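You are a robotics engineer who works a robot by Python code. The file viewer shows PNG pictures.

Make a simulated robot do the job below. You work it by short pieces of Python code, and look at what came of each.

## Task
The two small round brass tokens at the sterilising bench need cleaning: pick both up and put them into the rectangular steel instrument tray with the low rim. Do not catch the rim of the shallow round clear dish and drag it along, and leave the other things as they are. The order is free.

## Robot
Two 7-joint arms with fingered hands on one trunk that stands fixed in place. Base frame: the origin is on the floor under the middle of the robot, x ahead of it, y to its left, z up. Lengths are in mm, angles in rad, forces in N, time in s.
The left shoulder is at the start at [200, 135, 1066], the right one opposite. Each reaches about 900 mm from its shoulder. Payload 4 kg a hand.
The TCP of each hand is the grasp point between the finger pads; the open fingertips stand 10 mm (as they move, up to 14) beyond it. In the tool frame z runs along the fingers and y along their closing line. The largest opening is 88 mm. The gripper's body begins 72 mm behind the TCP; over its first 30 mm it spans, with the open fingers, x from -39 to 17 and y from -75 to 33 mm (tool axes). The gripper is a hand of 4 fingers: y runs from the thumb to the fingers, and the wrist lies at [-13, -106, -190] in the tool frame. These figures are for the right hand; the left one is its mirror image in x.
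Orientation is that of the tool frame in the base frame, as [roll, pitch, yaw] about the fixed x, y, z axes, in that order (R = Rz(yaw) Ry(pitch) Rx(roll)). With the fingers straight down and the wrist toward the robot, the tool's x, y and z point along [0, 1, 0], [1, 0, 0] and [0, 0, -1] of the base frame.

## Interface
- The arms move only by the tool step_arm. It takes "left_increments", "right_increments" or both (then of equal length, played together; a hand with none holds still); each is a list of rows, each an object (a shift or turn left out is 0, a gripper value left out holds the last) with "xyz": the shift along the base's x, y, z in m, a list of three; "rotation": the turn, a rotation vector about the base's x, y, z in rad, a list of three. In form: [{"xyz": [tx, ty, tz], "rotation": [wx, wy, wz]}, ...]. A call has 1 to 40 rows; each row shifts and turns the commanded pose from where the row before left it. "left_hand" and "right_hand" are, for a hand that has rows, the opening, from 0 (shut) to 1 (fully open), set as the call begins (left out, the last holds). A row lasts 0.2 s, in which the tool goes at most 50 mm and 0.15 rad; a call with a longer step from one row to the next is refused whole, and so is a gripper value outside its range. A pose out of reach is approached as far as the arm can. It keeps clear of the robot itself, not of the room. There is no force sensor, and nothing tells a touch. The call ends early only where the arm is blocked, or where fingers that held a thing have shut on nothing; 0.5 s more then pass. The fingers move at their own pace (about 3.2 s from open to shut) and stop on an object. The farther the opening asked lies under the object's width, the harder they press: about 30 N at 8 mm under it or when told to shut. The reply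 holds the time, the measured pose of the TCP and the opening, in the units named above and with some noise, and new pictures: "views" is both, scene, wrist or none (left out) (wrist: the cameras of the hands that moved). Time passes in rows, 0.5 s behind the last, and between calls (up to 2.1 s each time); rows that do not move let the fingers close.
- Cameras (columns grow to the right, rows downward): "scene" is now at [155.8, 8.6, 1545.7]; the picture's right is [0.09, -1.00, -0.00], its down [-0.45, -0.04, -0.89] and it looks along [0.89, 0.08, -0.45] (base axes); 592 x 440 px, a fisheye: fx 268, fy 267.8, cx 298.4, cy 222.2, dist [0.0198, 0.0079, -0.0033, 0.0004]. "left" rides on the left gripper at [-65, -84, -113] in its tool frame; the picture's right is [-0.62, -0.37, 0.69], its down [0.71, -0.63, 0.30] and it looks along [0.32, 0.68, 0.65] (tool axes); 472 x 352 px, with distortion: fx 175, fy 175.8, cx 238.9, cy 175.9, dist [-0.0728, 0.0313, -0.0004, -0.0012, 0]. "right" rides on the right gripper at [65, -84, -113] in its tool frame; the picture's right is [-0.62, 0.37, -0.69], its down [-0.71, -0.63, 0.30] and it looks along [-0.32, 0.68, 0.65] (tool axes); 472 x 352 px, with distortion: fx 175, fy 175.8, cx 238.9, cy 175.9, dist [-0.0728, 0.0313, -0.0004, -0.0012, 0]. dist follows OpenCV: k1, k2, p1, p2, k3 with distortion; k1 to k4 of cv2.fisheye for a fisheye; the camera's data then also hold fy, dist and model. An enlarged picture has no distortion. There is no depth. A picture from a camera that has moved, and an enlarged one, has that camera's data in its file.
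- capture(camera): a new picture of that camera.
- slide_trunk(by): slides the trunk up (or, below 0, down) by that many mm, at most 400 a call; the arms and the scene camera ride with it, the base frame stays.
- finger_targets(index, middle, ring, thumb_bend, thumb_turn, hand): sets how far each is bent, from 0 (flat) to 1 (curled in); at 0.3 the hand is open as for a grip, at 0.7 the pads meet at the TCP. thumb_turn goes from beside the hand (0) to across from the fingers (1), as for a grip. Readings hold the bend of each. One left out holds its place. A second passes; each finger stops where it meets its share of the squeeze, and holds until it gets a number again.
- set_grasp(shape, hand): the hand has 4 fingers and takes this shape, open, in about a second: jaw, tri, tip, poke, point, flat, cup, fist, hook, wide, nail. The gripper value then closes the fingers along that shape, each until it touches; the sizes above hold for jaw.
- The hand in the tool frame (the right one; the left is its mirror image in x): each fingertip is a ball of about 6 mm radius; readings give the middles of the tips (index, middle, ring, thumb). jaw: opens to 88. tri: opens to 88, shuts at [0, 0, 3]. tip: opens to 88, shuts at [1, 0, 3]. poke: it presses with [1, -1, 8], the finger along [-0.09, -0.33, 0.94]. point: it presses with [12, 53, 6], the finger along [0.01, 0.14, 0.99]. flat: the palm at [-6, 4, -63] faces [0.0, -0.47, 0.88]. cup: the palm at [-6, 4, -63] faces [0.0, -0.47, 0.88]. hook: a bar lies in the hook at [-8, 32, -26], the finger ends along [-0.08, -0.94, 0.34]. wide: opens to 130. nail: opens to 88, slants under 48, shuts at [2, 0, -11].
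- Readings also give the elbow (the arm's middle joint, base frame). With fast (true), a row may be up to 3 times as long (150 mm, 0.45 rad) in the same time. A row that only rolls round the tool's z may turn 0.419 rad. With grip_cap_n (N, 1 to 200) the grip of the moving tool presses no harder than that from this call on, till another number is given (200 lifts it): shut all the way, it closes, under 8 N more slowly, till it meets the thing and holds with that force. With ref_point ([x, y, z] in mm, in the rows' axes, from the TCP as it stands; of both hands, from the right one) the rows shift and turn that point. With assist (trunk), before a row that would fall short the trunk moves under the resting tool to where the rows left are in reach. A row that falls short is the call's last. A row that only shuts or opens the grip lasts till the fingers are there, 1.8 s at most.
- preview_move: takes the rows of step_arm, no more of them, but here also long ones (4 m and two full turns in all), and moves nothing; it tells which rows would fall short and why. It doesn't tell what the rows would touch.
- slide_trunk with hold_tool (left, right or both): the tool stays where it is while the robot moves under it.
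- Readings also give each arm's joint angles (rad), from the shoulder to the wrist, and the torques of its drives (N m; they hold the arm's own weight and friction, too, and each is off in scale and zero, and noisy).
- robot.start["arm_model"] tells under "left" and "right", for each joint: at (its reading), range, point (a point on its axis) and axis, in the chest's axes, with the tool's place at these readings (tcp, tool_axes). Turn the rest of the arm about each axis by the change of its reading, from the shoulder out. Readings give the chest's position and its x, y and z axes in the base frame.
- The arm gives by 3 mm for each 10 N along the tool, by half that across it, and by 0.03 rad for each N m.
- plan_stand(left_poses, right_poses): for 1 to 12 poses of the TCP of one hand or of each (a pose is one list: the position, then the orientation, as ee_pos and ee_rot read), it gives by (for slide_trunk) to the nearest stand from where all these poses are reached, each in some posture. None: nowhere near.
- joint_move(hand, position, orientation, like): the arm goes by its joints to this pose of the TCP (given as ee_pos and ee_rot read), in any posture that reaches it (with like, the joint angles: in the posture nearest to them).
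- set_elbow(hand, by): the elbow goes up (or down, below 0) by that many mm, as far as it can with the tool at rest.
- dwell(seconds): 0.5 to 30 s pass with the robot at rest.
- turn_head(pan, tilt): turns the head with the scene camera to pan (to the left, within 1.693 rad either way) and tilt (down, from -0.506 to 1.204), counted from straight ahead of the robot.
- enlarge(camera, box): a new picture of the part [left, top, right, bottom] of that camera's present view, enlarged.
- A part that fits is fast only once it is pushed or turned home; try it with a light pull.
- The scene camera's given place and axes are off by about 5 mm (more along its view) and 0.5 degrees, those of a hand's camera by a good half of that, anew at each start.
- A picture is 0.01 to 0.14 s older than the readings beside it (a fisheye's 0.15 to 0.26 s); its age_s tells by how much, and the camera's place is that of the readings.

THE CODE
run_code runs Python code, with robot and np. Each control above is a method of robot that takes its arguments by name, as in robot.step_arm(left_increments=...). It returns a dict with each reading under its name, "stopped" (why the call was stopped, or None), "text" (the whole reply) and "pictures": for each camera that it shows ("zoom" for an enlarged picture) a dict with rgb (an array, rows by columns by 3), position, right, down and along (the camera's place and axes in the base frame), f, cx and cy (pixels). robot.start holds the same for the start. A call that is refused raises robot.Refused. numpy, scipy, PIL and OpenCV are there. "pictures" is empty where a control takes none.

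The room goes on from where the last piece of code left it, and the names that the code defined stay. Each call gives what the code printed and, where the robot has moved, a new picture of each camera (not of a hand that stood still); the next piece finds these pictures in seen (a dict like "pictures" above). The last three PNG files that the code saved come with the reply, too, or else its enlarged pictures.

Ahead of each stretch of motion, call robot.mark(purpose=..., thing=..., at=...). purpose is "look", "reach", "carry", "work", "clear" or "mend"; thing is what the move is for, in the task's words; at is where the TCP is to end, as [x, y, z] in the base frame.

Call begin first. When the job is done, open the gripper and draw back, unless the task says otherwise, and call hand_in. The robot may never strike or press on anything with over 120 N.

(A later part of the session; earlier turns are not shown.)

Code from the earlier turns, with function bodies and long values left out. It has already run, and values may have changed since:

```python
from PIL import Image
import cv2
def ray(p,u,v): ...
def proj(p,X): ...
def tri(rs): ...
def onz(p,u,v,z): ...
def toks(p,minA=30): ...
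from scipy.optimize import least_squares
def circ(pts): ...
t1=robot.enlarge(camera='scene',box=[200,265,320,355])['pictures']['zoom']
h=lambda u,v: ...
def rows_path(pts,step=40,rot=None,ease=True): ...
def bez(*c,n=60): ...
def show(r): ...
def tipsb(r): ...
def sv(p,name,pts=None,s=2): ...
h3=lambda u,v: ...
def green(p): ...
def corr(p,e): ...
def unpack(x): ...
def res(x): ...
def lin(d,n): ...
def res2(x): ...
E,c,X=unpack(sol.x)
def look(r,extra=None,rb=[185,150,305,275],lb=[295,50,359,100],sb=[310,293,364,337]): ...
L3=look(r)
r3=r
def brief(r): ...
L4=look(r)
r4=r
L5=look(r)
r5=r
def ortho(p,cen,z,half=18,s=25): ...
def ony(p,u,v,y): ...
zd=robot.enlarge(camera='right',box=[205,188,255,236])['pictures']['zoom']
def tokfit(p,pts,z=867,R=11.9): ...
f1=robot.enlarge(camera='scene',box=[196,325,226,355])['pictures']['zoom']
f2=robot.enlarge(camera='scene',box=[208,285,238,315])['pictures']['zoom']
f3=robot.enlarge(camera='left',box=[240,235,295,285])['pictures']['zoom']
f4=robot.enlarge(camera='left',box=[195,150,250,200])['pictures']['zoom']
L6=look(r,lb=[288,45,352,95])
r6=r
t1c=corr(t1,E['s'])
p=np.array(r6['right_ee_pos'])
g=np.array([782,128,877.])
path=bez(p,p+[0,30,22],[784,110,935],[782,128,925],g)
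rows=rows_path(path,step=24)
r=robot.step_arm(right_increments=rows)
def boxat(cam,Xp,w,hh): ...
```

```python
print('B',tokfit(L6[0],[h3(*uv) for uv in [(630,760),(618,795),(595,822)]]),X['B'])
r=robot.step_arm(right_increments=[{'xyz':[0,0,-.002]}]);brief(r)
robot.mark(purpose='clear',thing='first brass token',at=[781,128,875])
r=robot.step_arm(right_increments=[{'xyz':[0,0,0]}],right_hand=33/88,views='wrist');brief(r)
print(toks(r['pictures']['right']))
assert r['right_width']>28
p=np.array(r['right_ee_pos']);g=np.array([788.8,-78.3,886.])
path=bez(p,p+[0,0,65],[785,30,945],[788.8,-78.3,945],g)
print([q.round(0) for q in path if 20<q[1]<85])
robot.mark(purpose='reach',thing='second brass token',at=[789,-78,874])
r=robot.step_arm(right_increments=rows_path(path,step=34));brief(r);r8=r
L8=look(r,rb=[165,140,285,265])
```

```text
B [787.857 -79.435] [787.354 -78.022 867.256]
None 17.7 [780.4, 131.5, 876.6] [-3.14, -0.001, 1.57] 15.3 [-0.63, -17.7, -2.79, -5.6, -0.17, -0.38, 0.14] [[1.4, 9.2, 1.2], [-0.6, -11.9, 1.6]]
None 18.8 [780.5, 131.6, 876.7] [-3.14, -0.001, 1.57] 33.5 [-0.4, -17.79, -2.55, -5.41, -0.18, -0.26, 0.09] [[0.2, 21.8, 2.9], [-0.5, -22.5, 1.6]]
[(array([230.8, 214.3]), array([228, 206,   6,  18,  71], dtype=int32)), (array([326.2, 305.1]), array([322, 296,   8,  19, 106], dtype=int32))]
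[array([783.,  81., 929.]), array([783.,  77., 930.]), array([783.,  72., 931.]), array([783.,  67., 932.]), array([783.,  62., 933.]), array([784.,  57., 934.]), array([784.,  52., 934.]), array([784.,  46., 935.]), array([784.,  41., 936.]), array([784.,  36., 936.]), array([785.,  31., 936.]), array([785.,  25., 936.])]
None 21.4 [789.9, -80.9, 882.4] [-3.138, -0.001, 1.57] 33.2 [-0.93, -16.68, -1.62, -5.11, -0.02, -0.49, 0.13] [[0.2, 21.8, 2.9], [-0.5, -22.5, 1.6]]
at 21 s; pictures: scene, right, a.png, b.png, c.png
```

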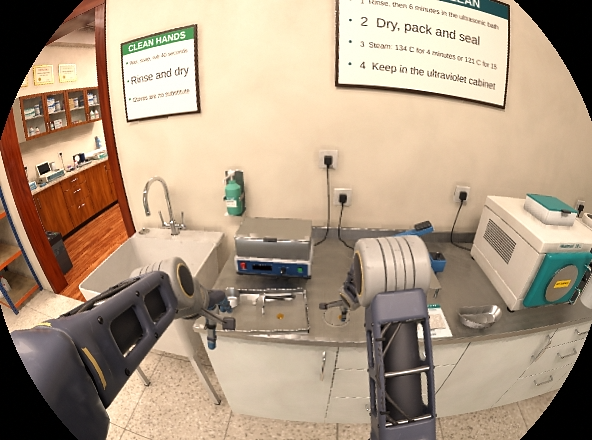

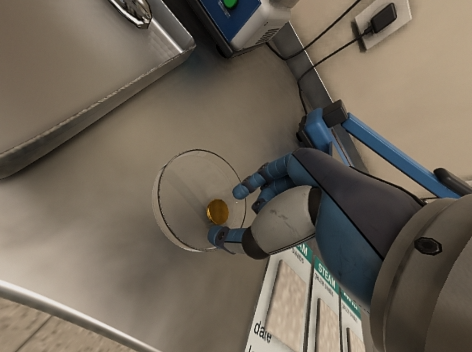

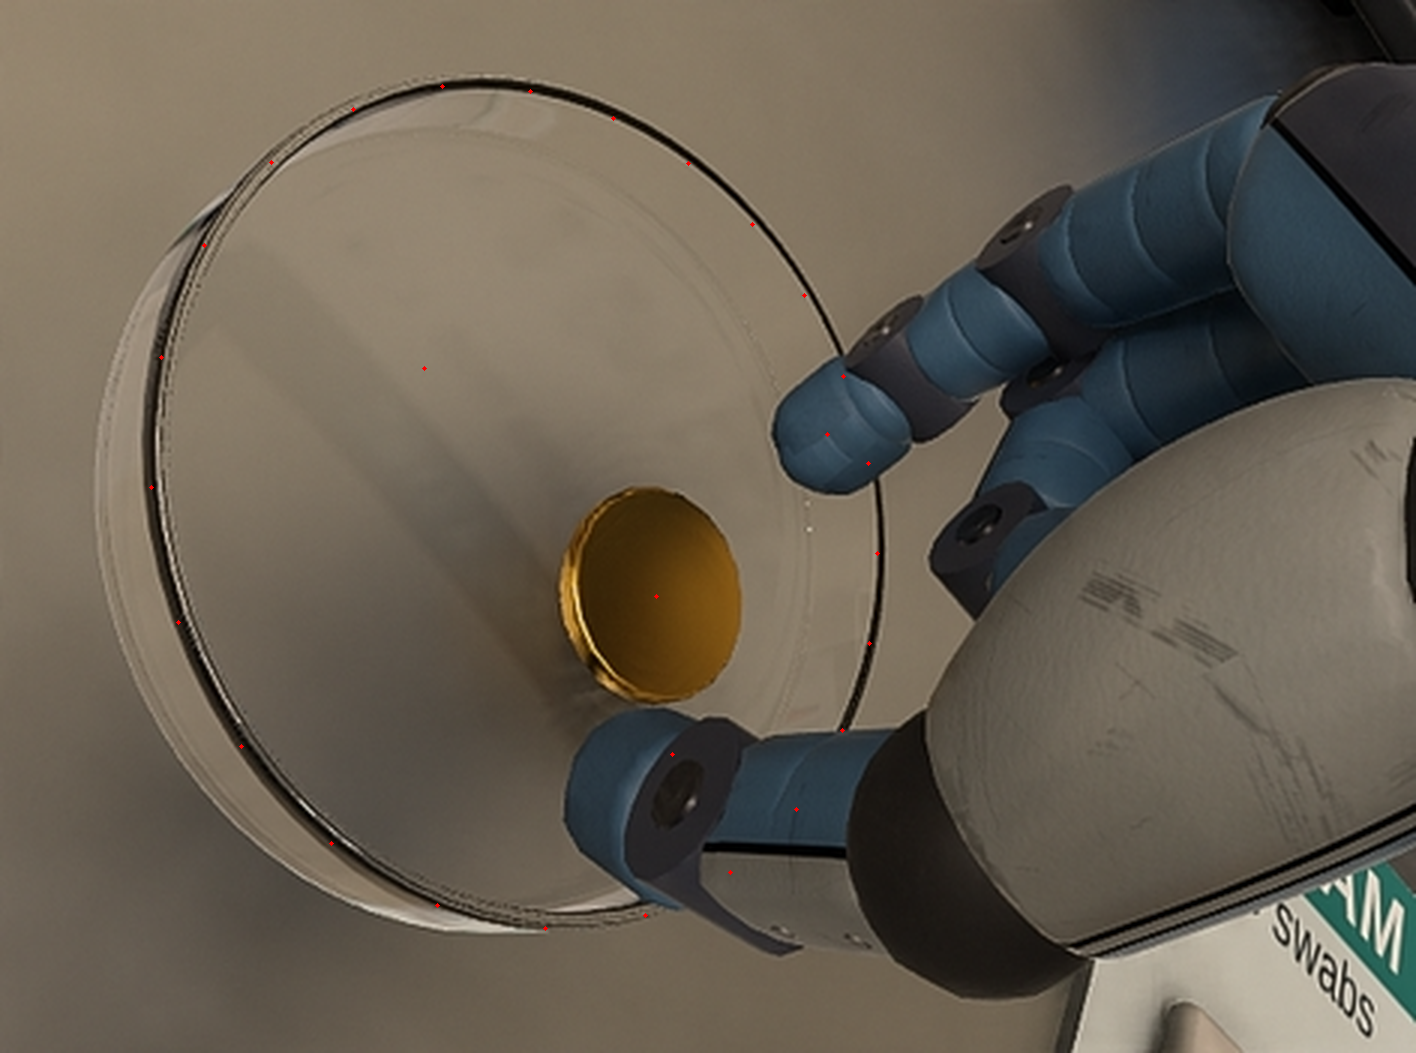

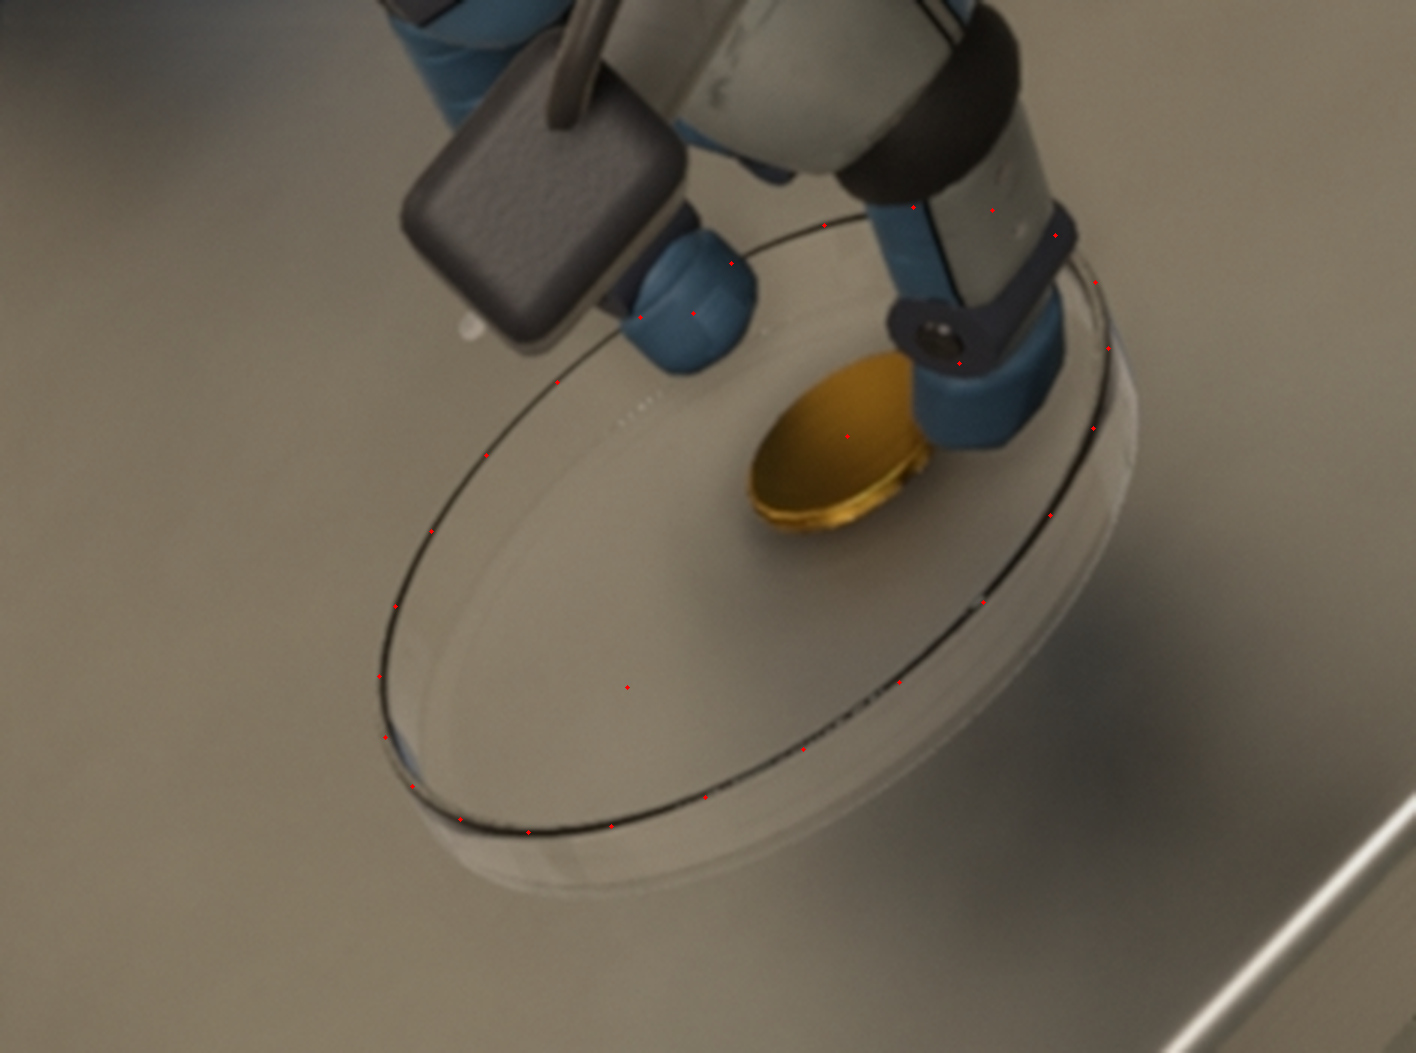

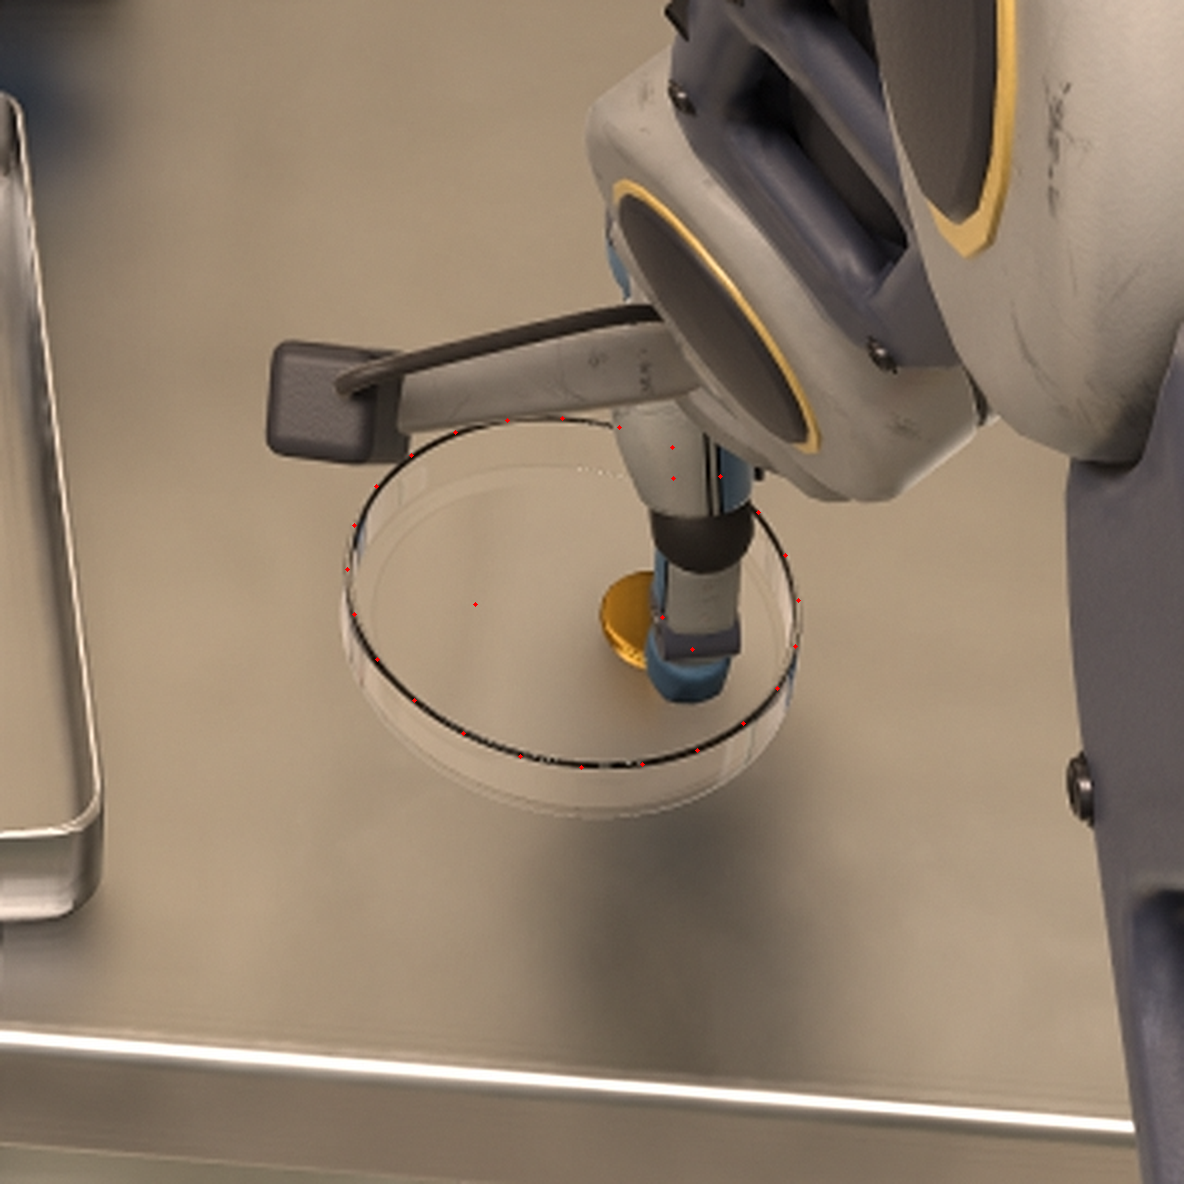

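```python
def rel(p,cen):
    hsv=cv2.cvtColor(p['rgb'],cv2.COLOR_RGB2HSV)
    S=cv2.resize(hsv[...,1].astype(np.float32)*((hsv[...,0]<40)),None,fx=4,fy=4,interpolation=cv2.INTER_LINEAR)
    n,l,s,cc=cv2.connectedComponentsWithStats((S>130).astype(np.uint8))
    u,v=proj(p,cen)[0];i=l[int(v*4),int(u*4)]
    cs,_=cv2.findContours((l==i).astype(np.uint8),cv2.RETR_EXTERNAL,cv2.CHAIN_APPROX_NONE)
    q=(cv2.convexHull(cs[0])[:,0]+.5)/4-.5
    Q=np.array([onz(p,*uv,866) for uv in q])[:,:2].astype(np.float32)
    M=cv2.moments(Q)
    return np.r_[M['m10']/M['m00'],M['m01']/M['m00'],866]-p['position'],np.sqrt(M['m00']/np.pi)
for L,n in ((L3,'A'),(L4,'A'),(L8,'B')): print(rel(L[0],X[n]),L[0]['position'])
```

```text
(array([  82.501,  -65.252, -126.714]), np.float64(12.448844843459383)) [704.237  24.155 992.714]
(array([  83.748,  -66.739, -120.717]), np.float64(12.637552003576872)) [705.835  25.157 986.717]
(array([  82.62 ,  -63.764, -129.916]), np.float64(12.558369637767193)) [705.536 -14.544 995.916]
at 21 s; pictures: none, as the robot has not moved
```

```python
r=robot.step_arm(right_increments=[{'xyz':(np.array(d)/1000).tolist()} for d in ([0,1.2,-1.8],[0,1.2,-3.3],[0,0,-3.3],[0,0,-1.7])]);brief(r);r9=r
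L9=look(r,rb=[165,140,285,265])
print(rel(L9[0],X['B']))
```

```text
None 22.5 [790.5, -78.6, 872.8] [-3.14, -0.001, 1.57] 33.5 [0.17, -14.76, -1.39, -4.23, -0.13, -0.31, 0.08] [[0.2, 21.8, 2.9], [-0.5, -22.5, 1.6]]
(array([  82.369,  -66.343, -122.518]), np.float64(12.7284189971151))
at 23 s; pictures: scene, right, a.png, b.png, c.png
```

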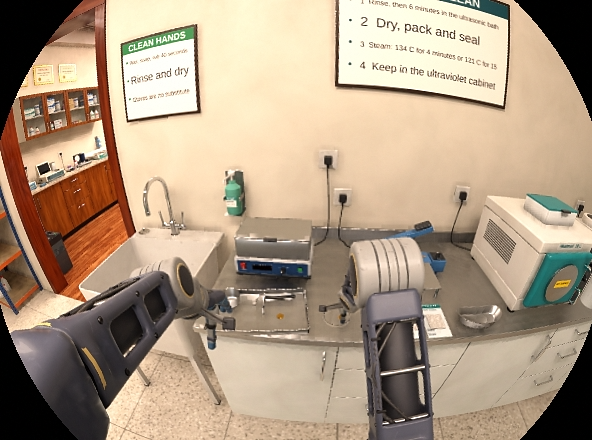

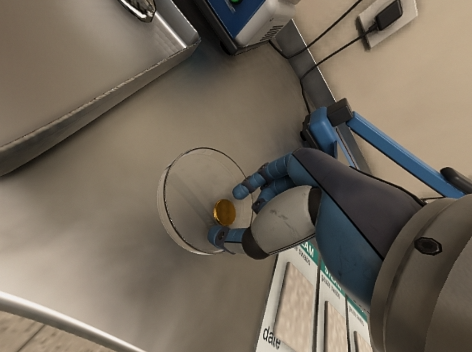

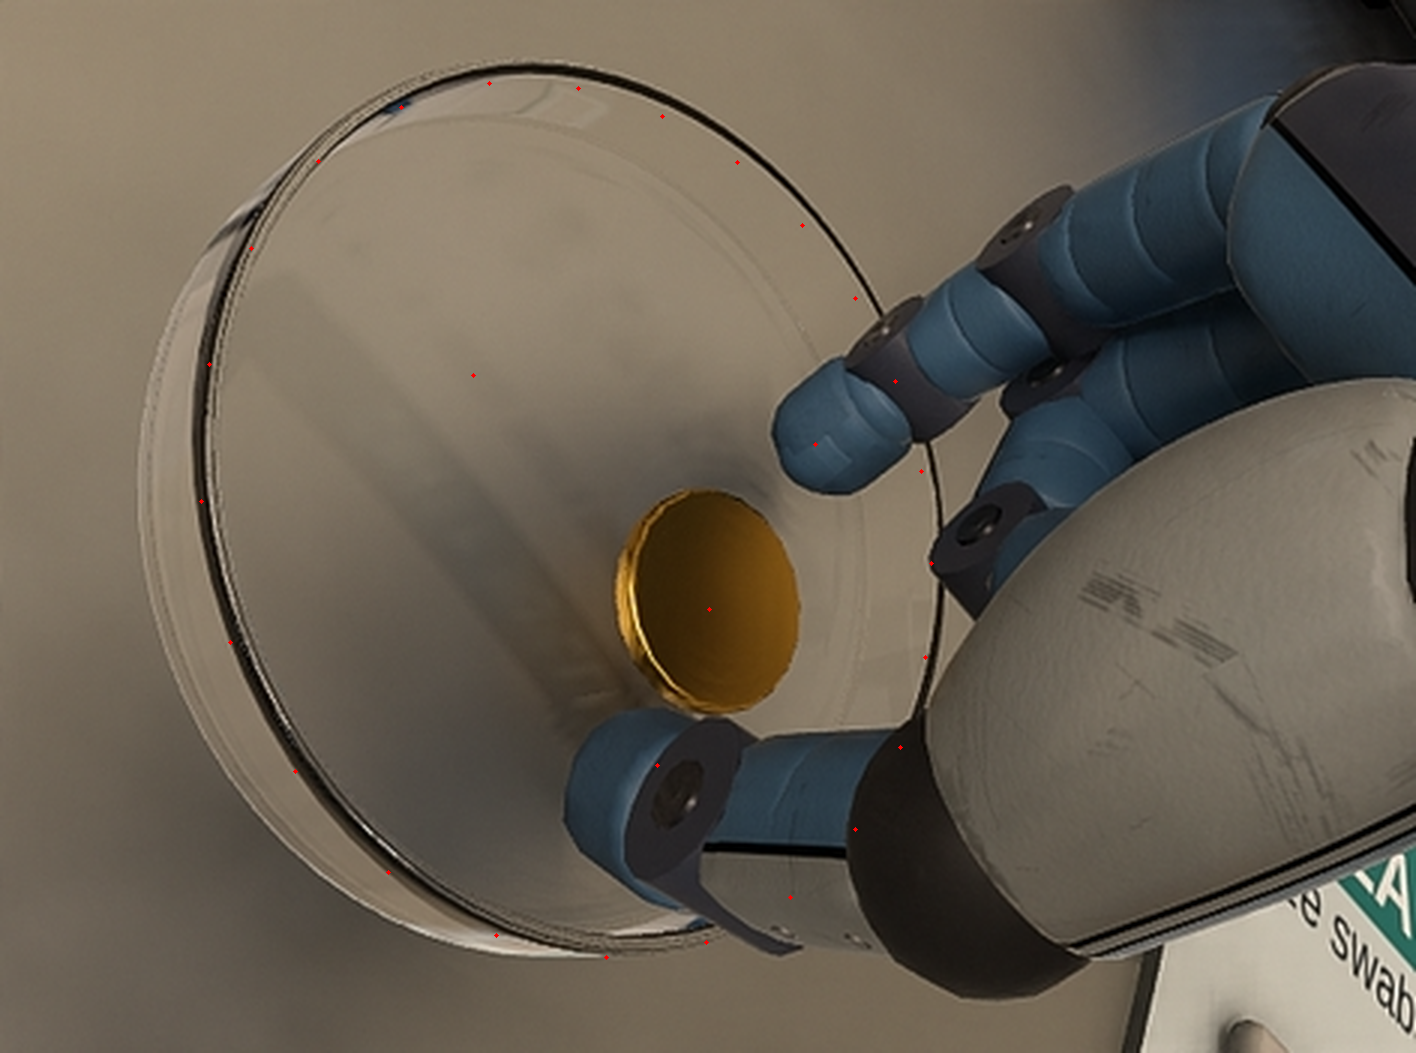

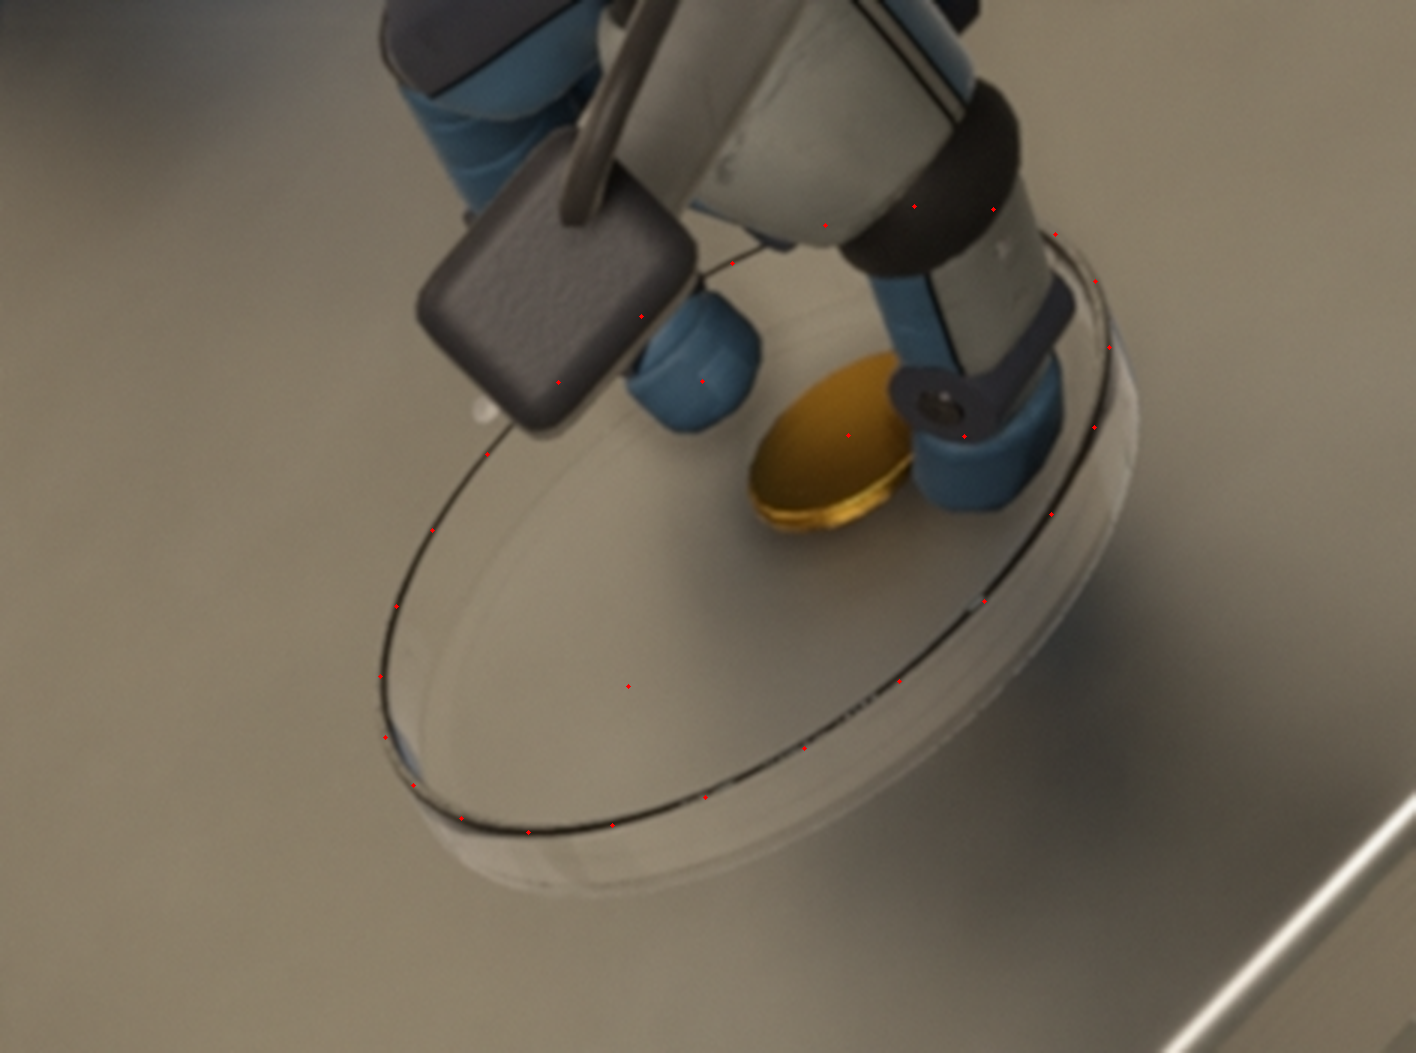

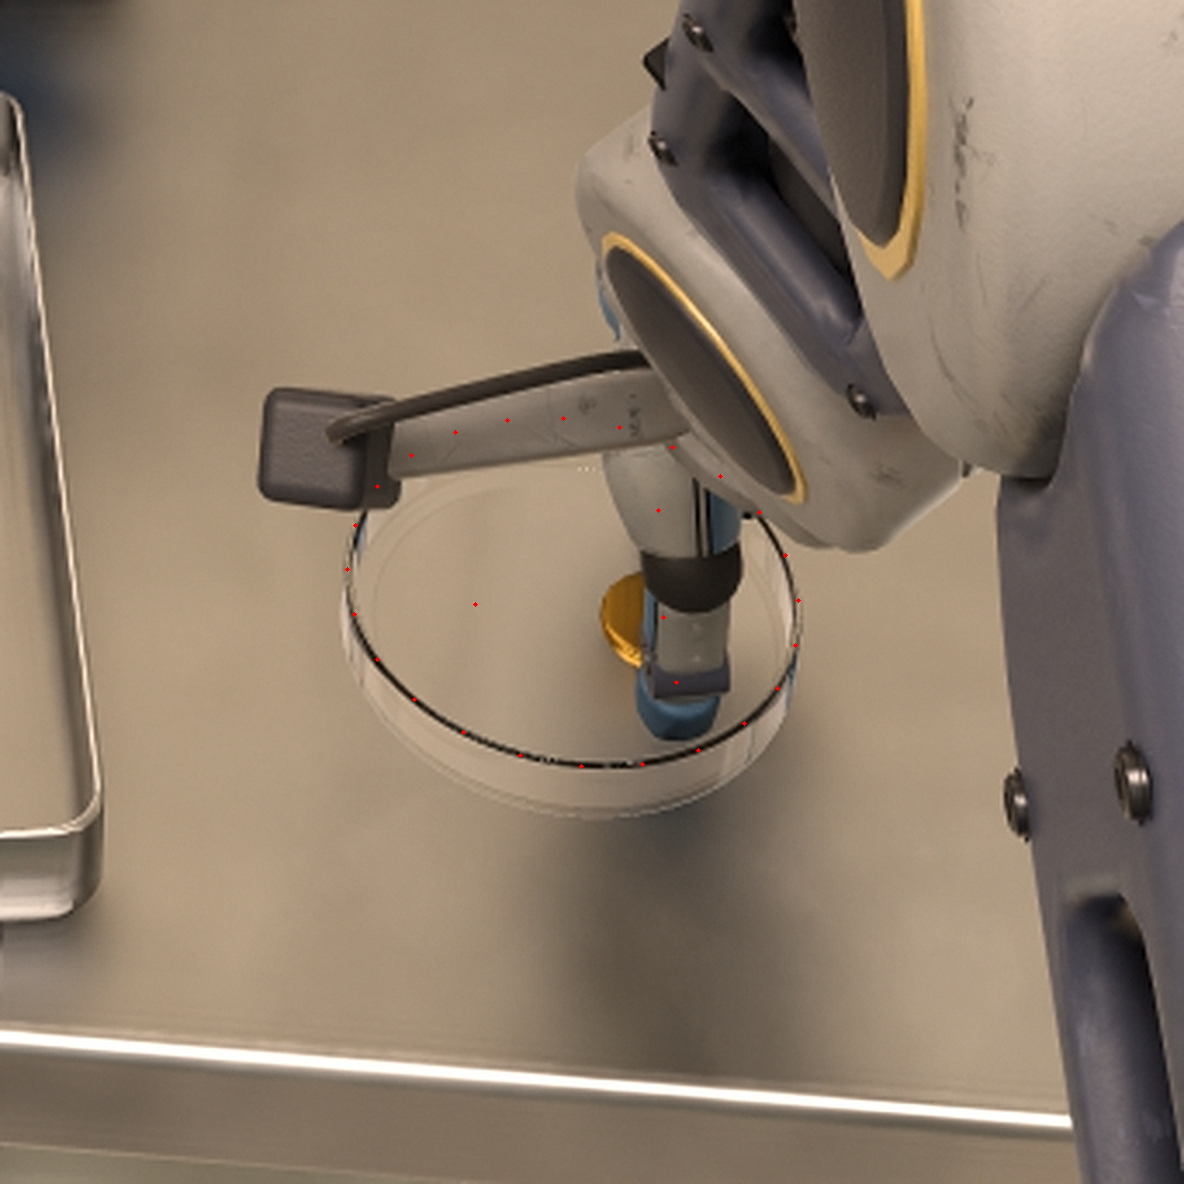

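```python
r=robot.step_arm(right_increments=[{'xyz':[0,.0007,0]},{'xyz':[0,.0006,0]}]+[{'xyz':[0,0,0]}]*4,right_hand=0,grip_cap_n=5);brief(r)
L10=look(r,rb=[165,140,285,265])
```

```text
None 24.9 [789.2, -77.1, 874.4] [3.141, -0.001, 1.57] 13.3 [-0.54, -14.04, -1.0, -3.32, -0.13, -0.08, 0.07] [[0.3, 11.2, 3.2], [-0.2, -9.9, 2.2]]
at 25 s; pictures: scene, right, a.png, b.png, c.png
```

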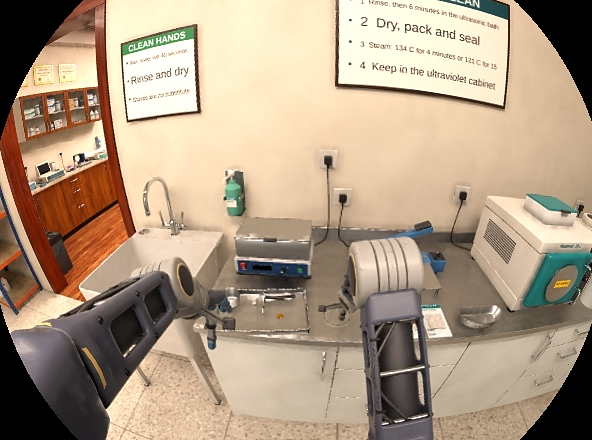

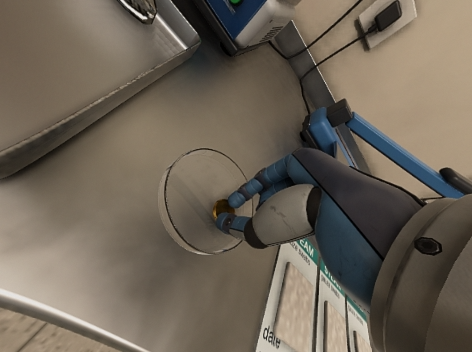

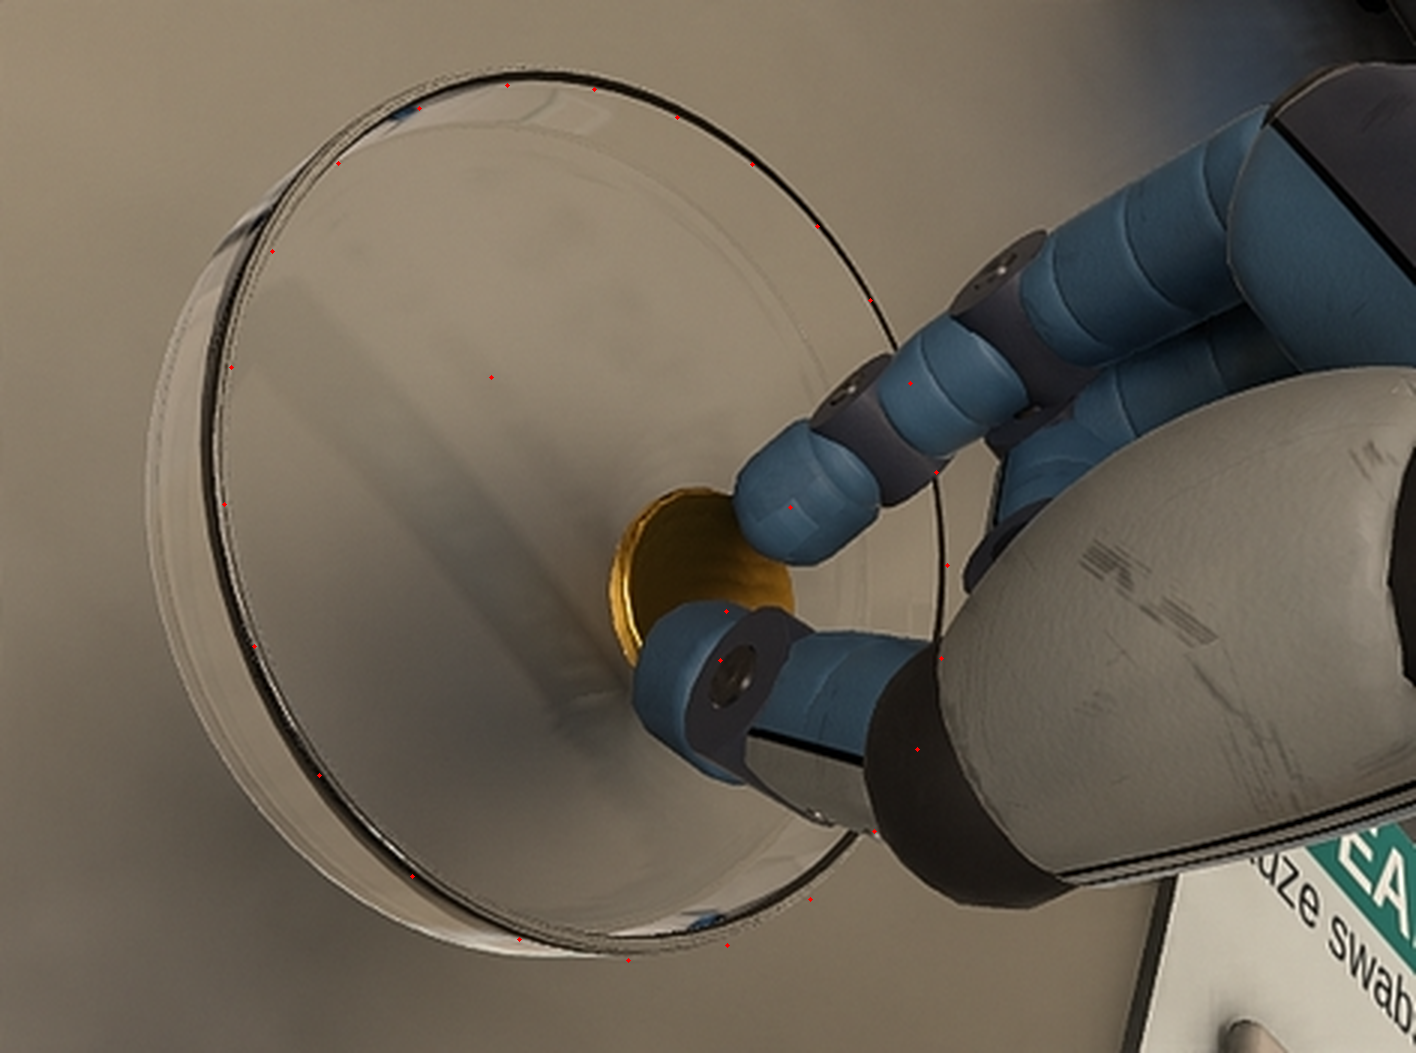

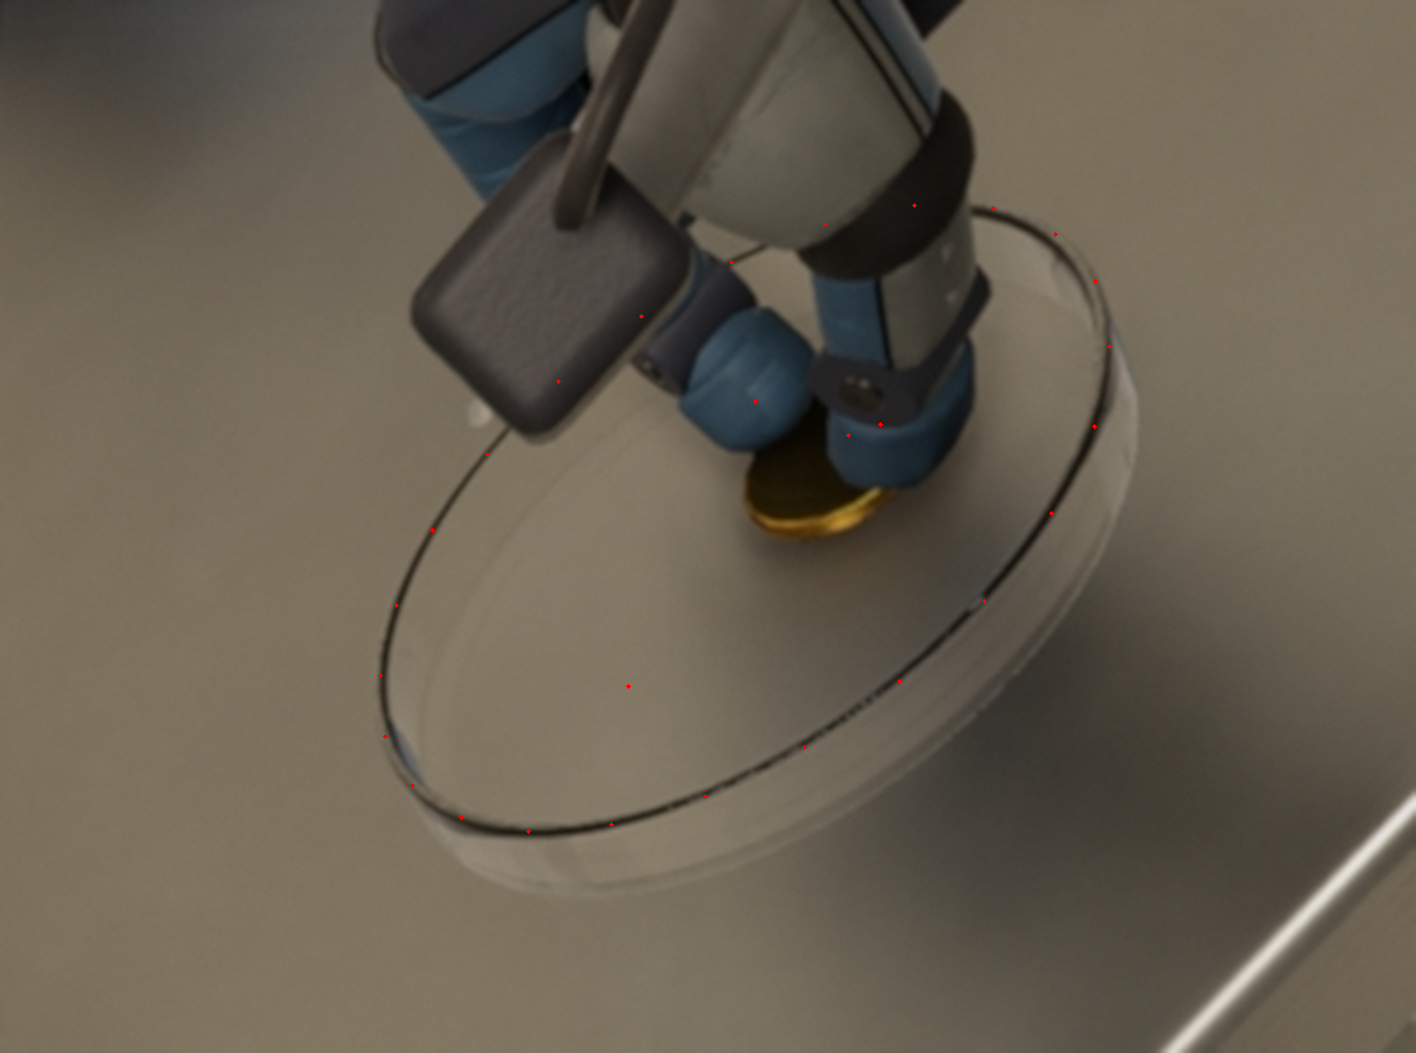

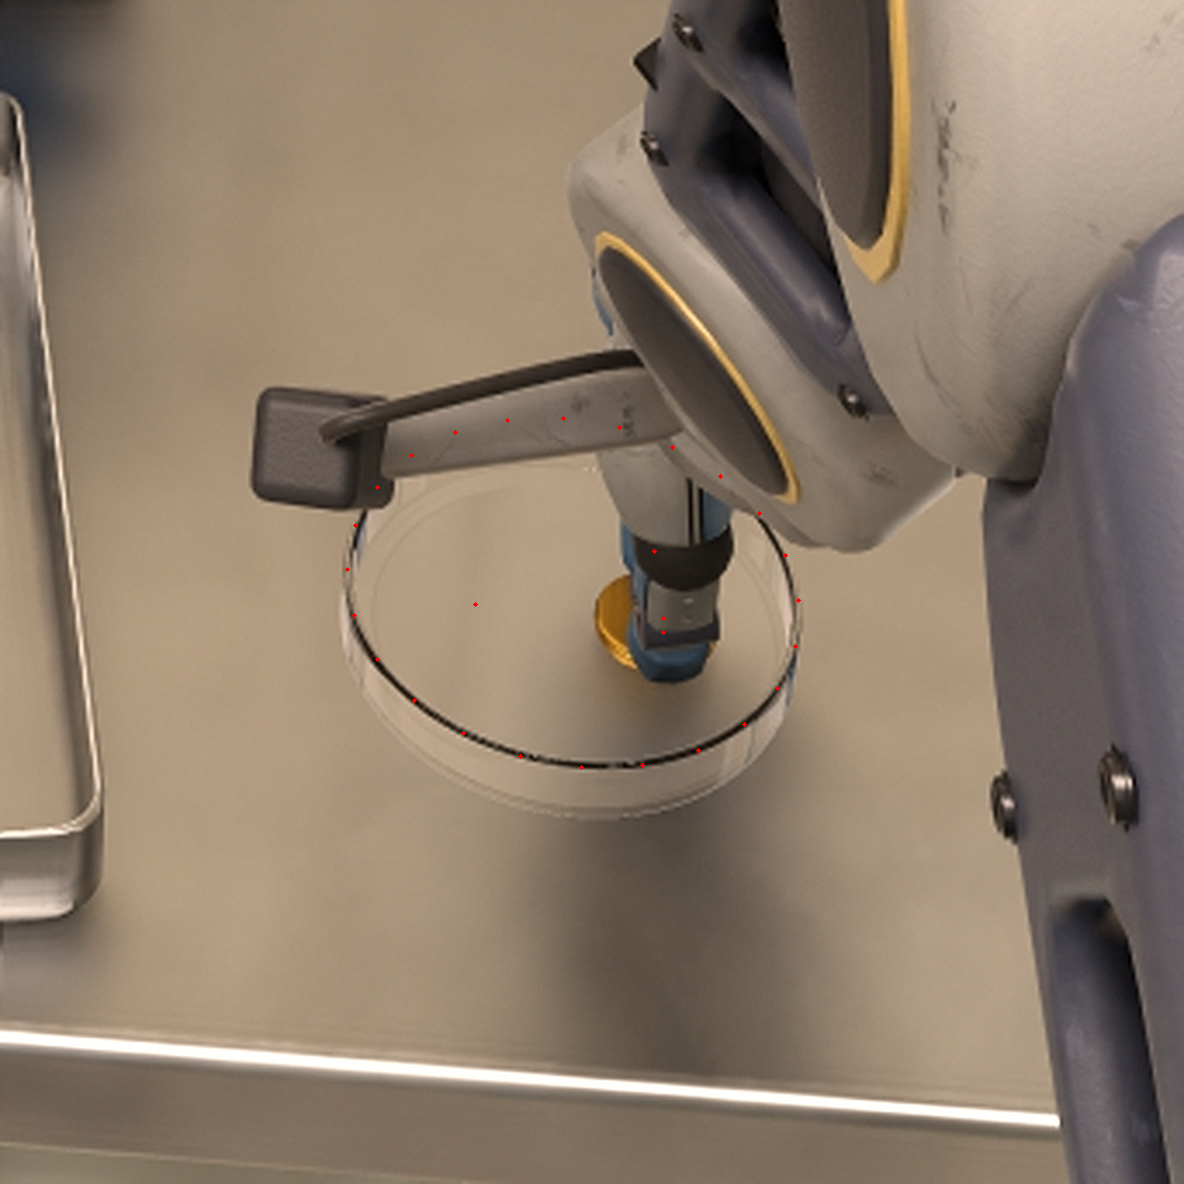

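```python
robot.mark(purpose='carry',thing='second brass token',at=[785,92,875])
r=robot.step_arm(right_increments=[{'xyz':[0,0,d/1000]} for d in (4,7,8,8)]);brief(r)
L11=look(r,rb=[165,140,285,265],lb=[292,42,356,92]);r11=r
```

```text
None 26.2 [791.1, -77.0, 900.8] [-3.14, -0.001, 1.57] 5.1 [-0.14, -16.14, -0.98, -4.73, -0.1, -0.32, 0.06] [[0.7, 8.3, 2.9], [-0.2, -6.4, 2.7]]
at 26 s; pictures: scene, right, a.png, b.png, c.png
```

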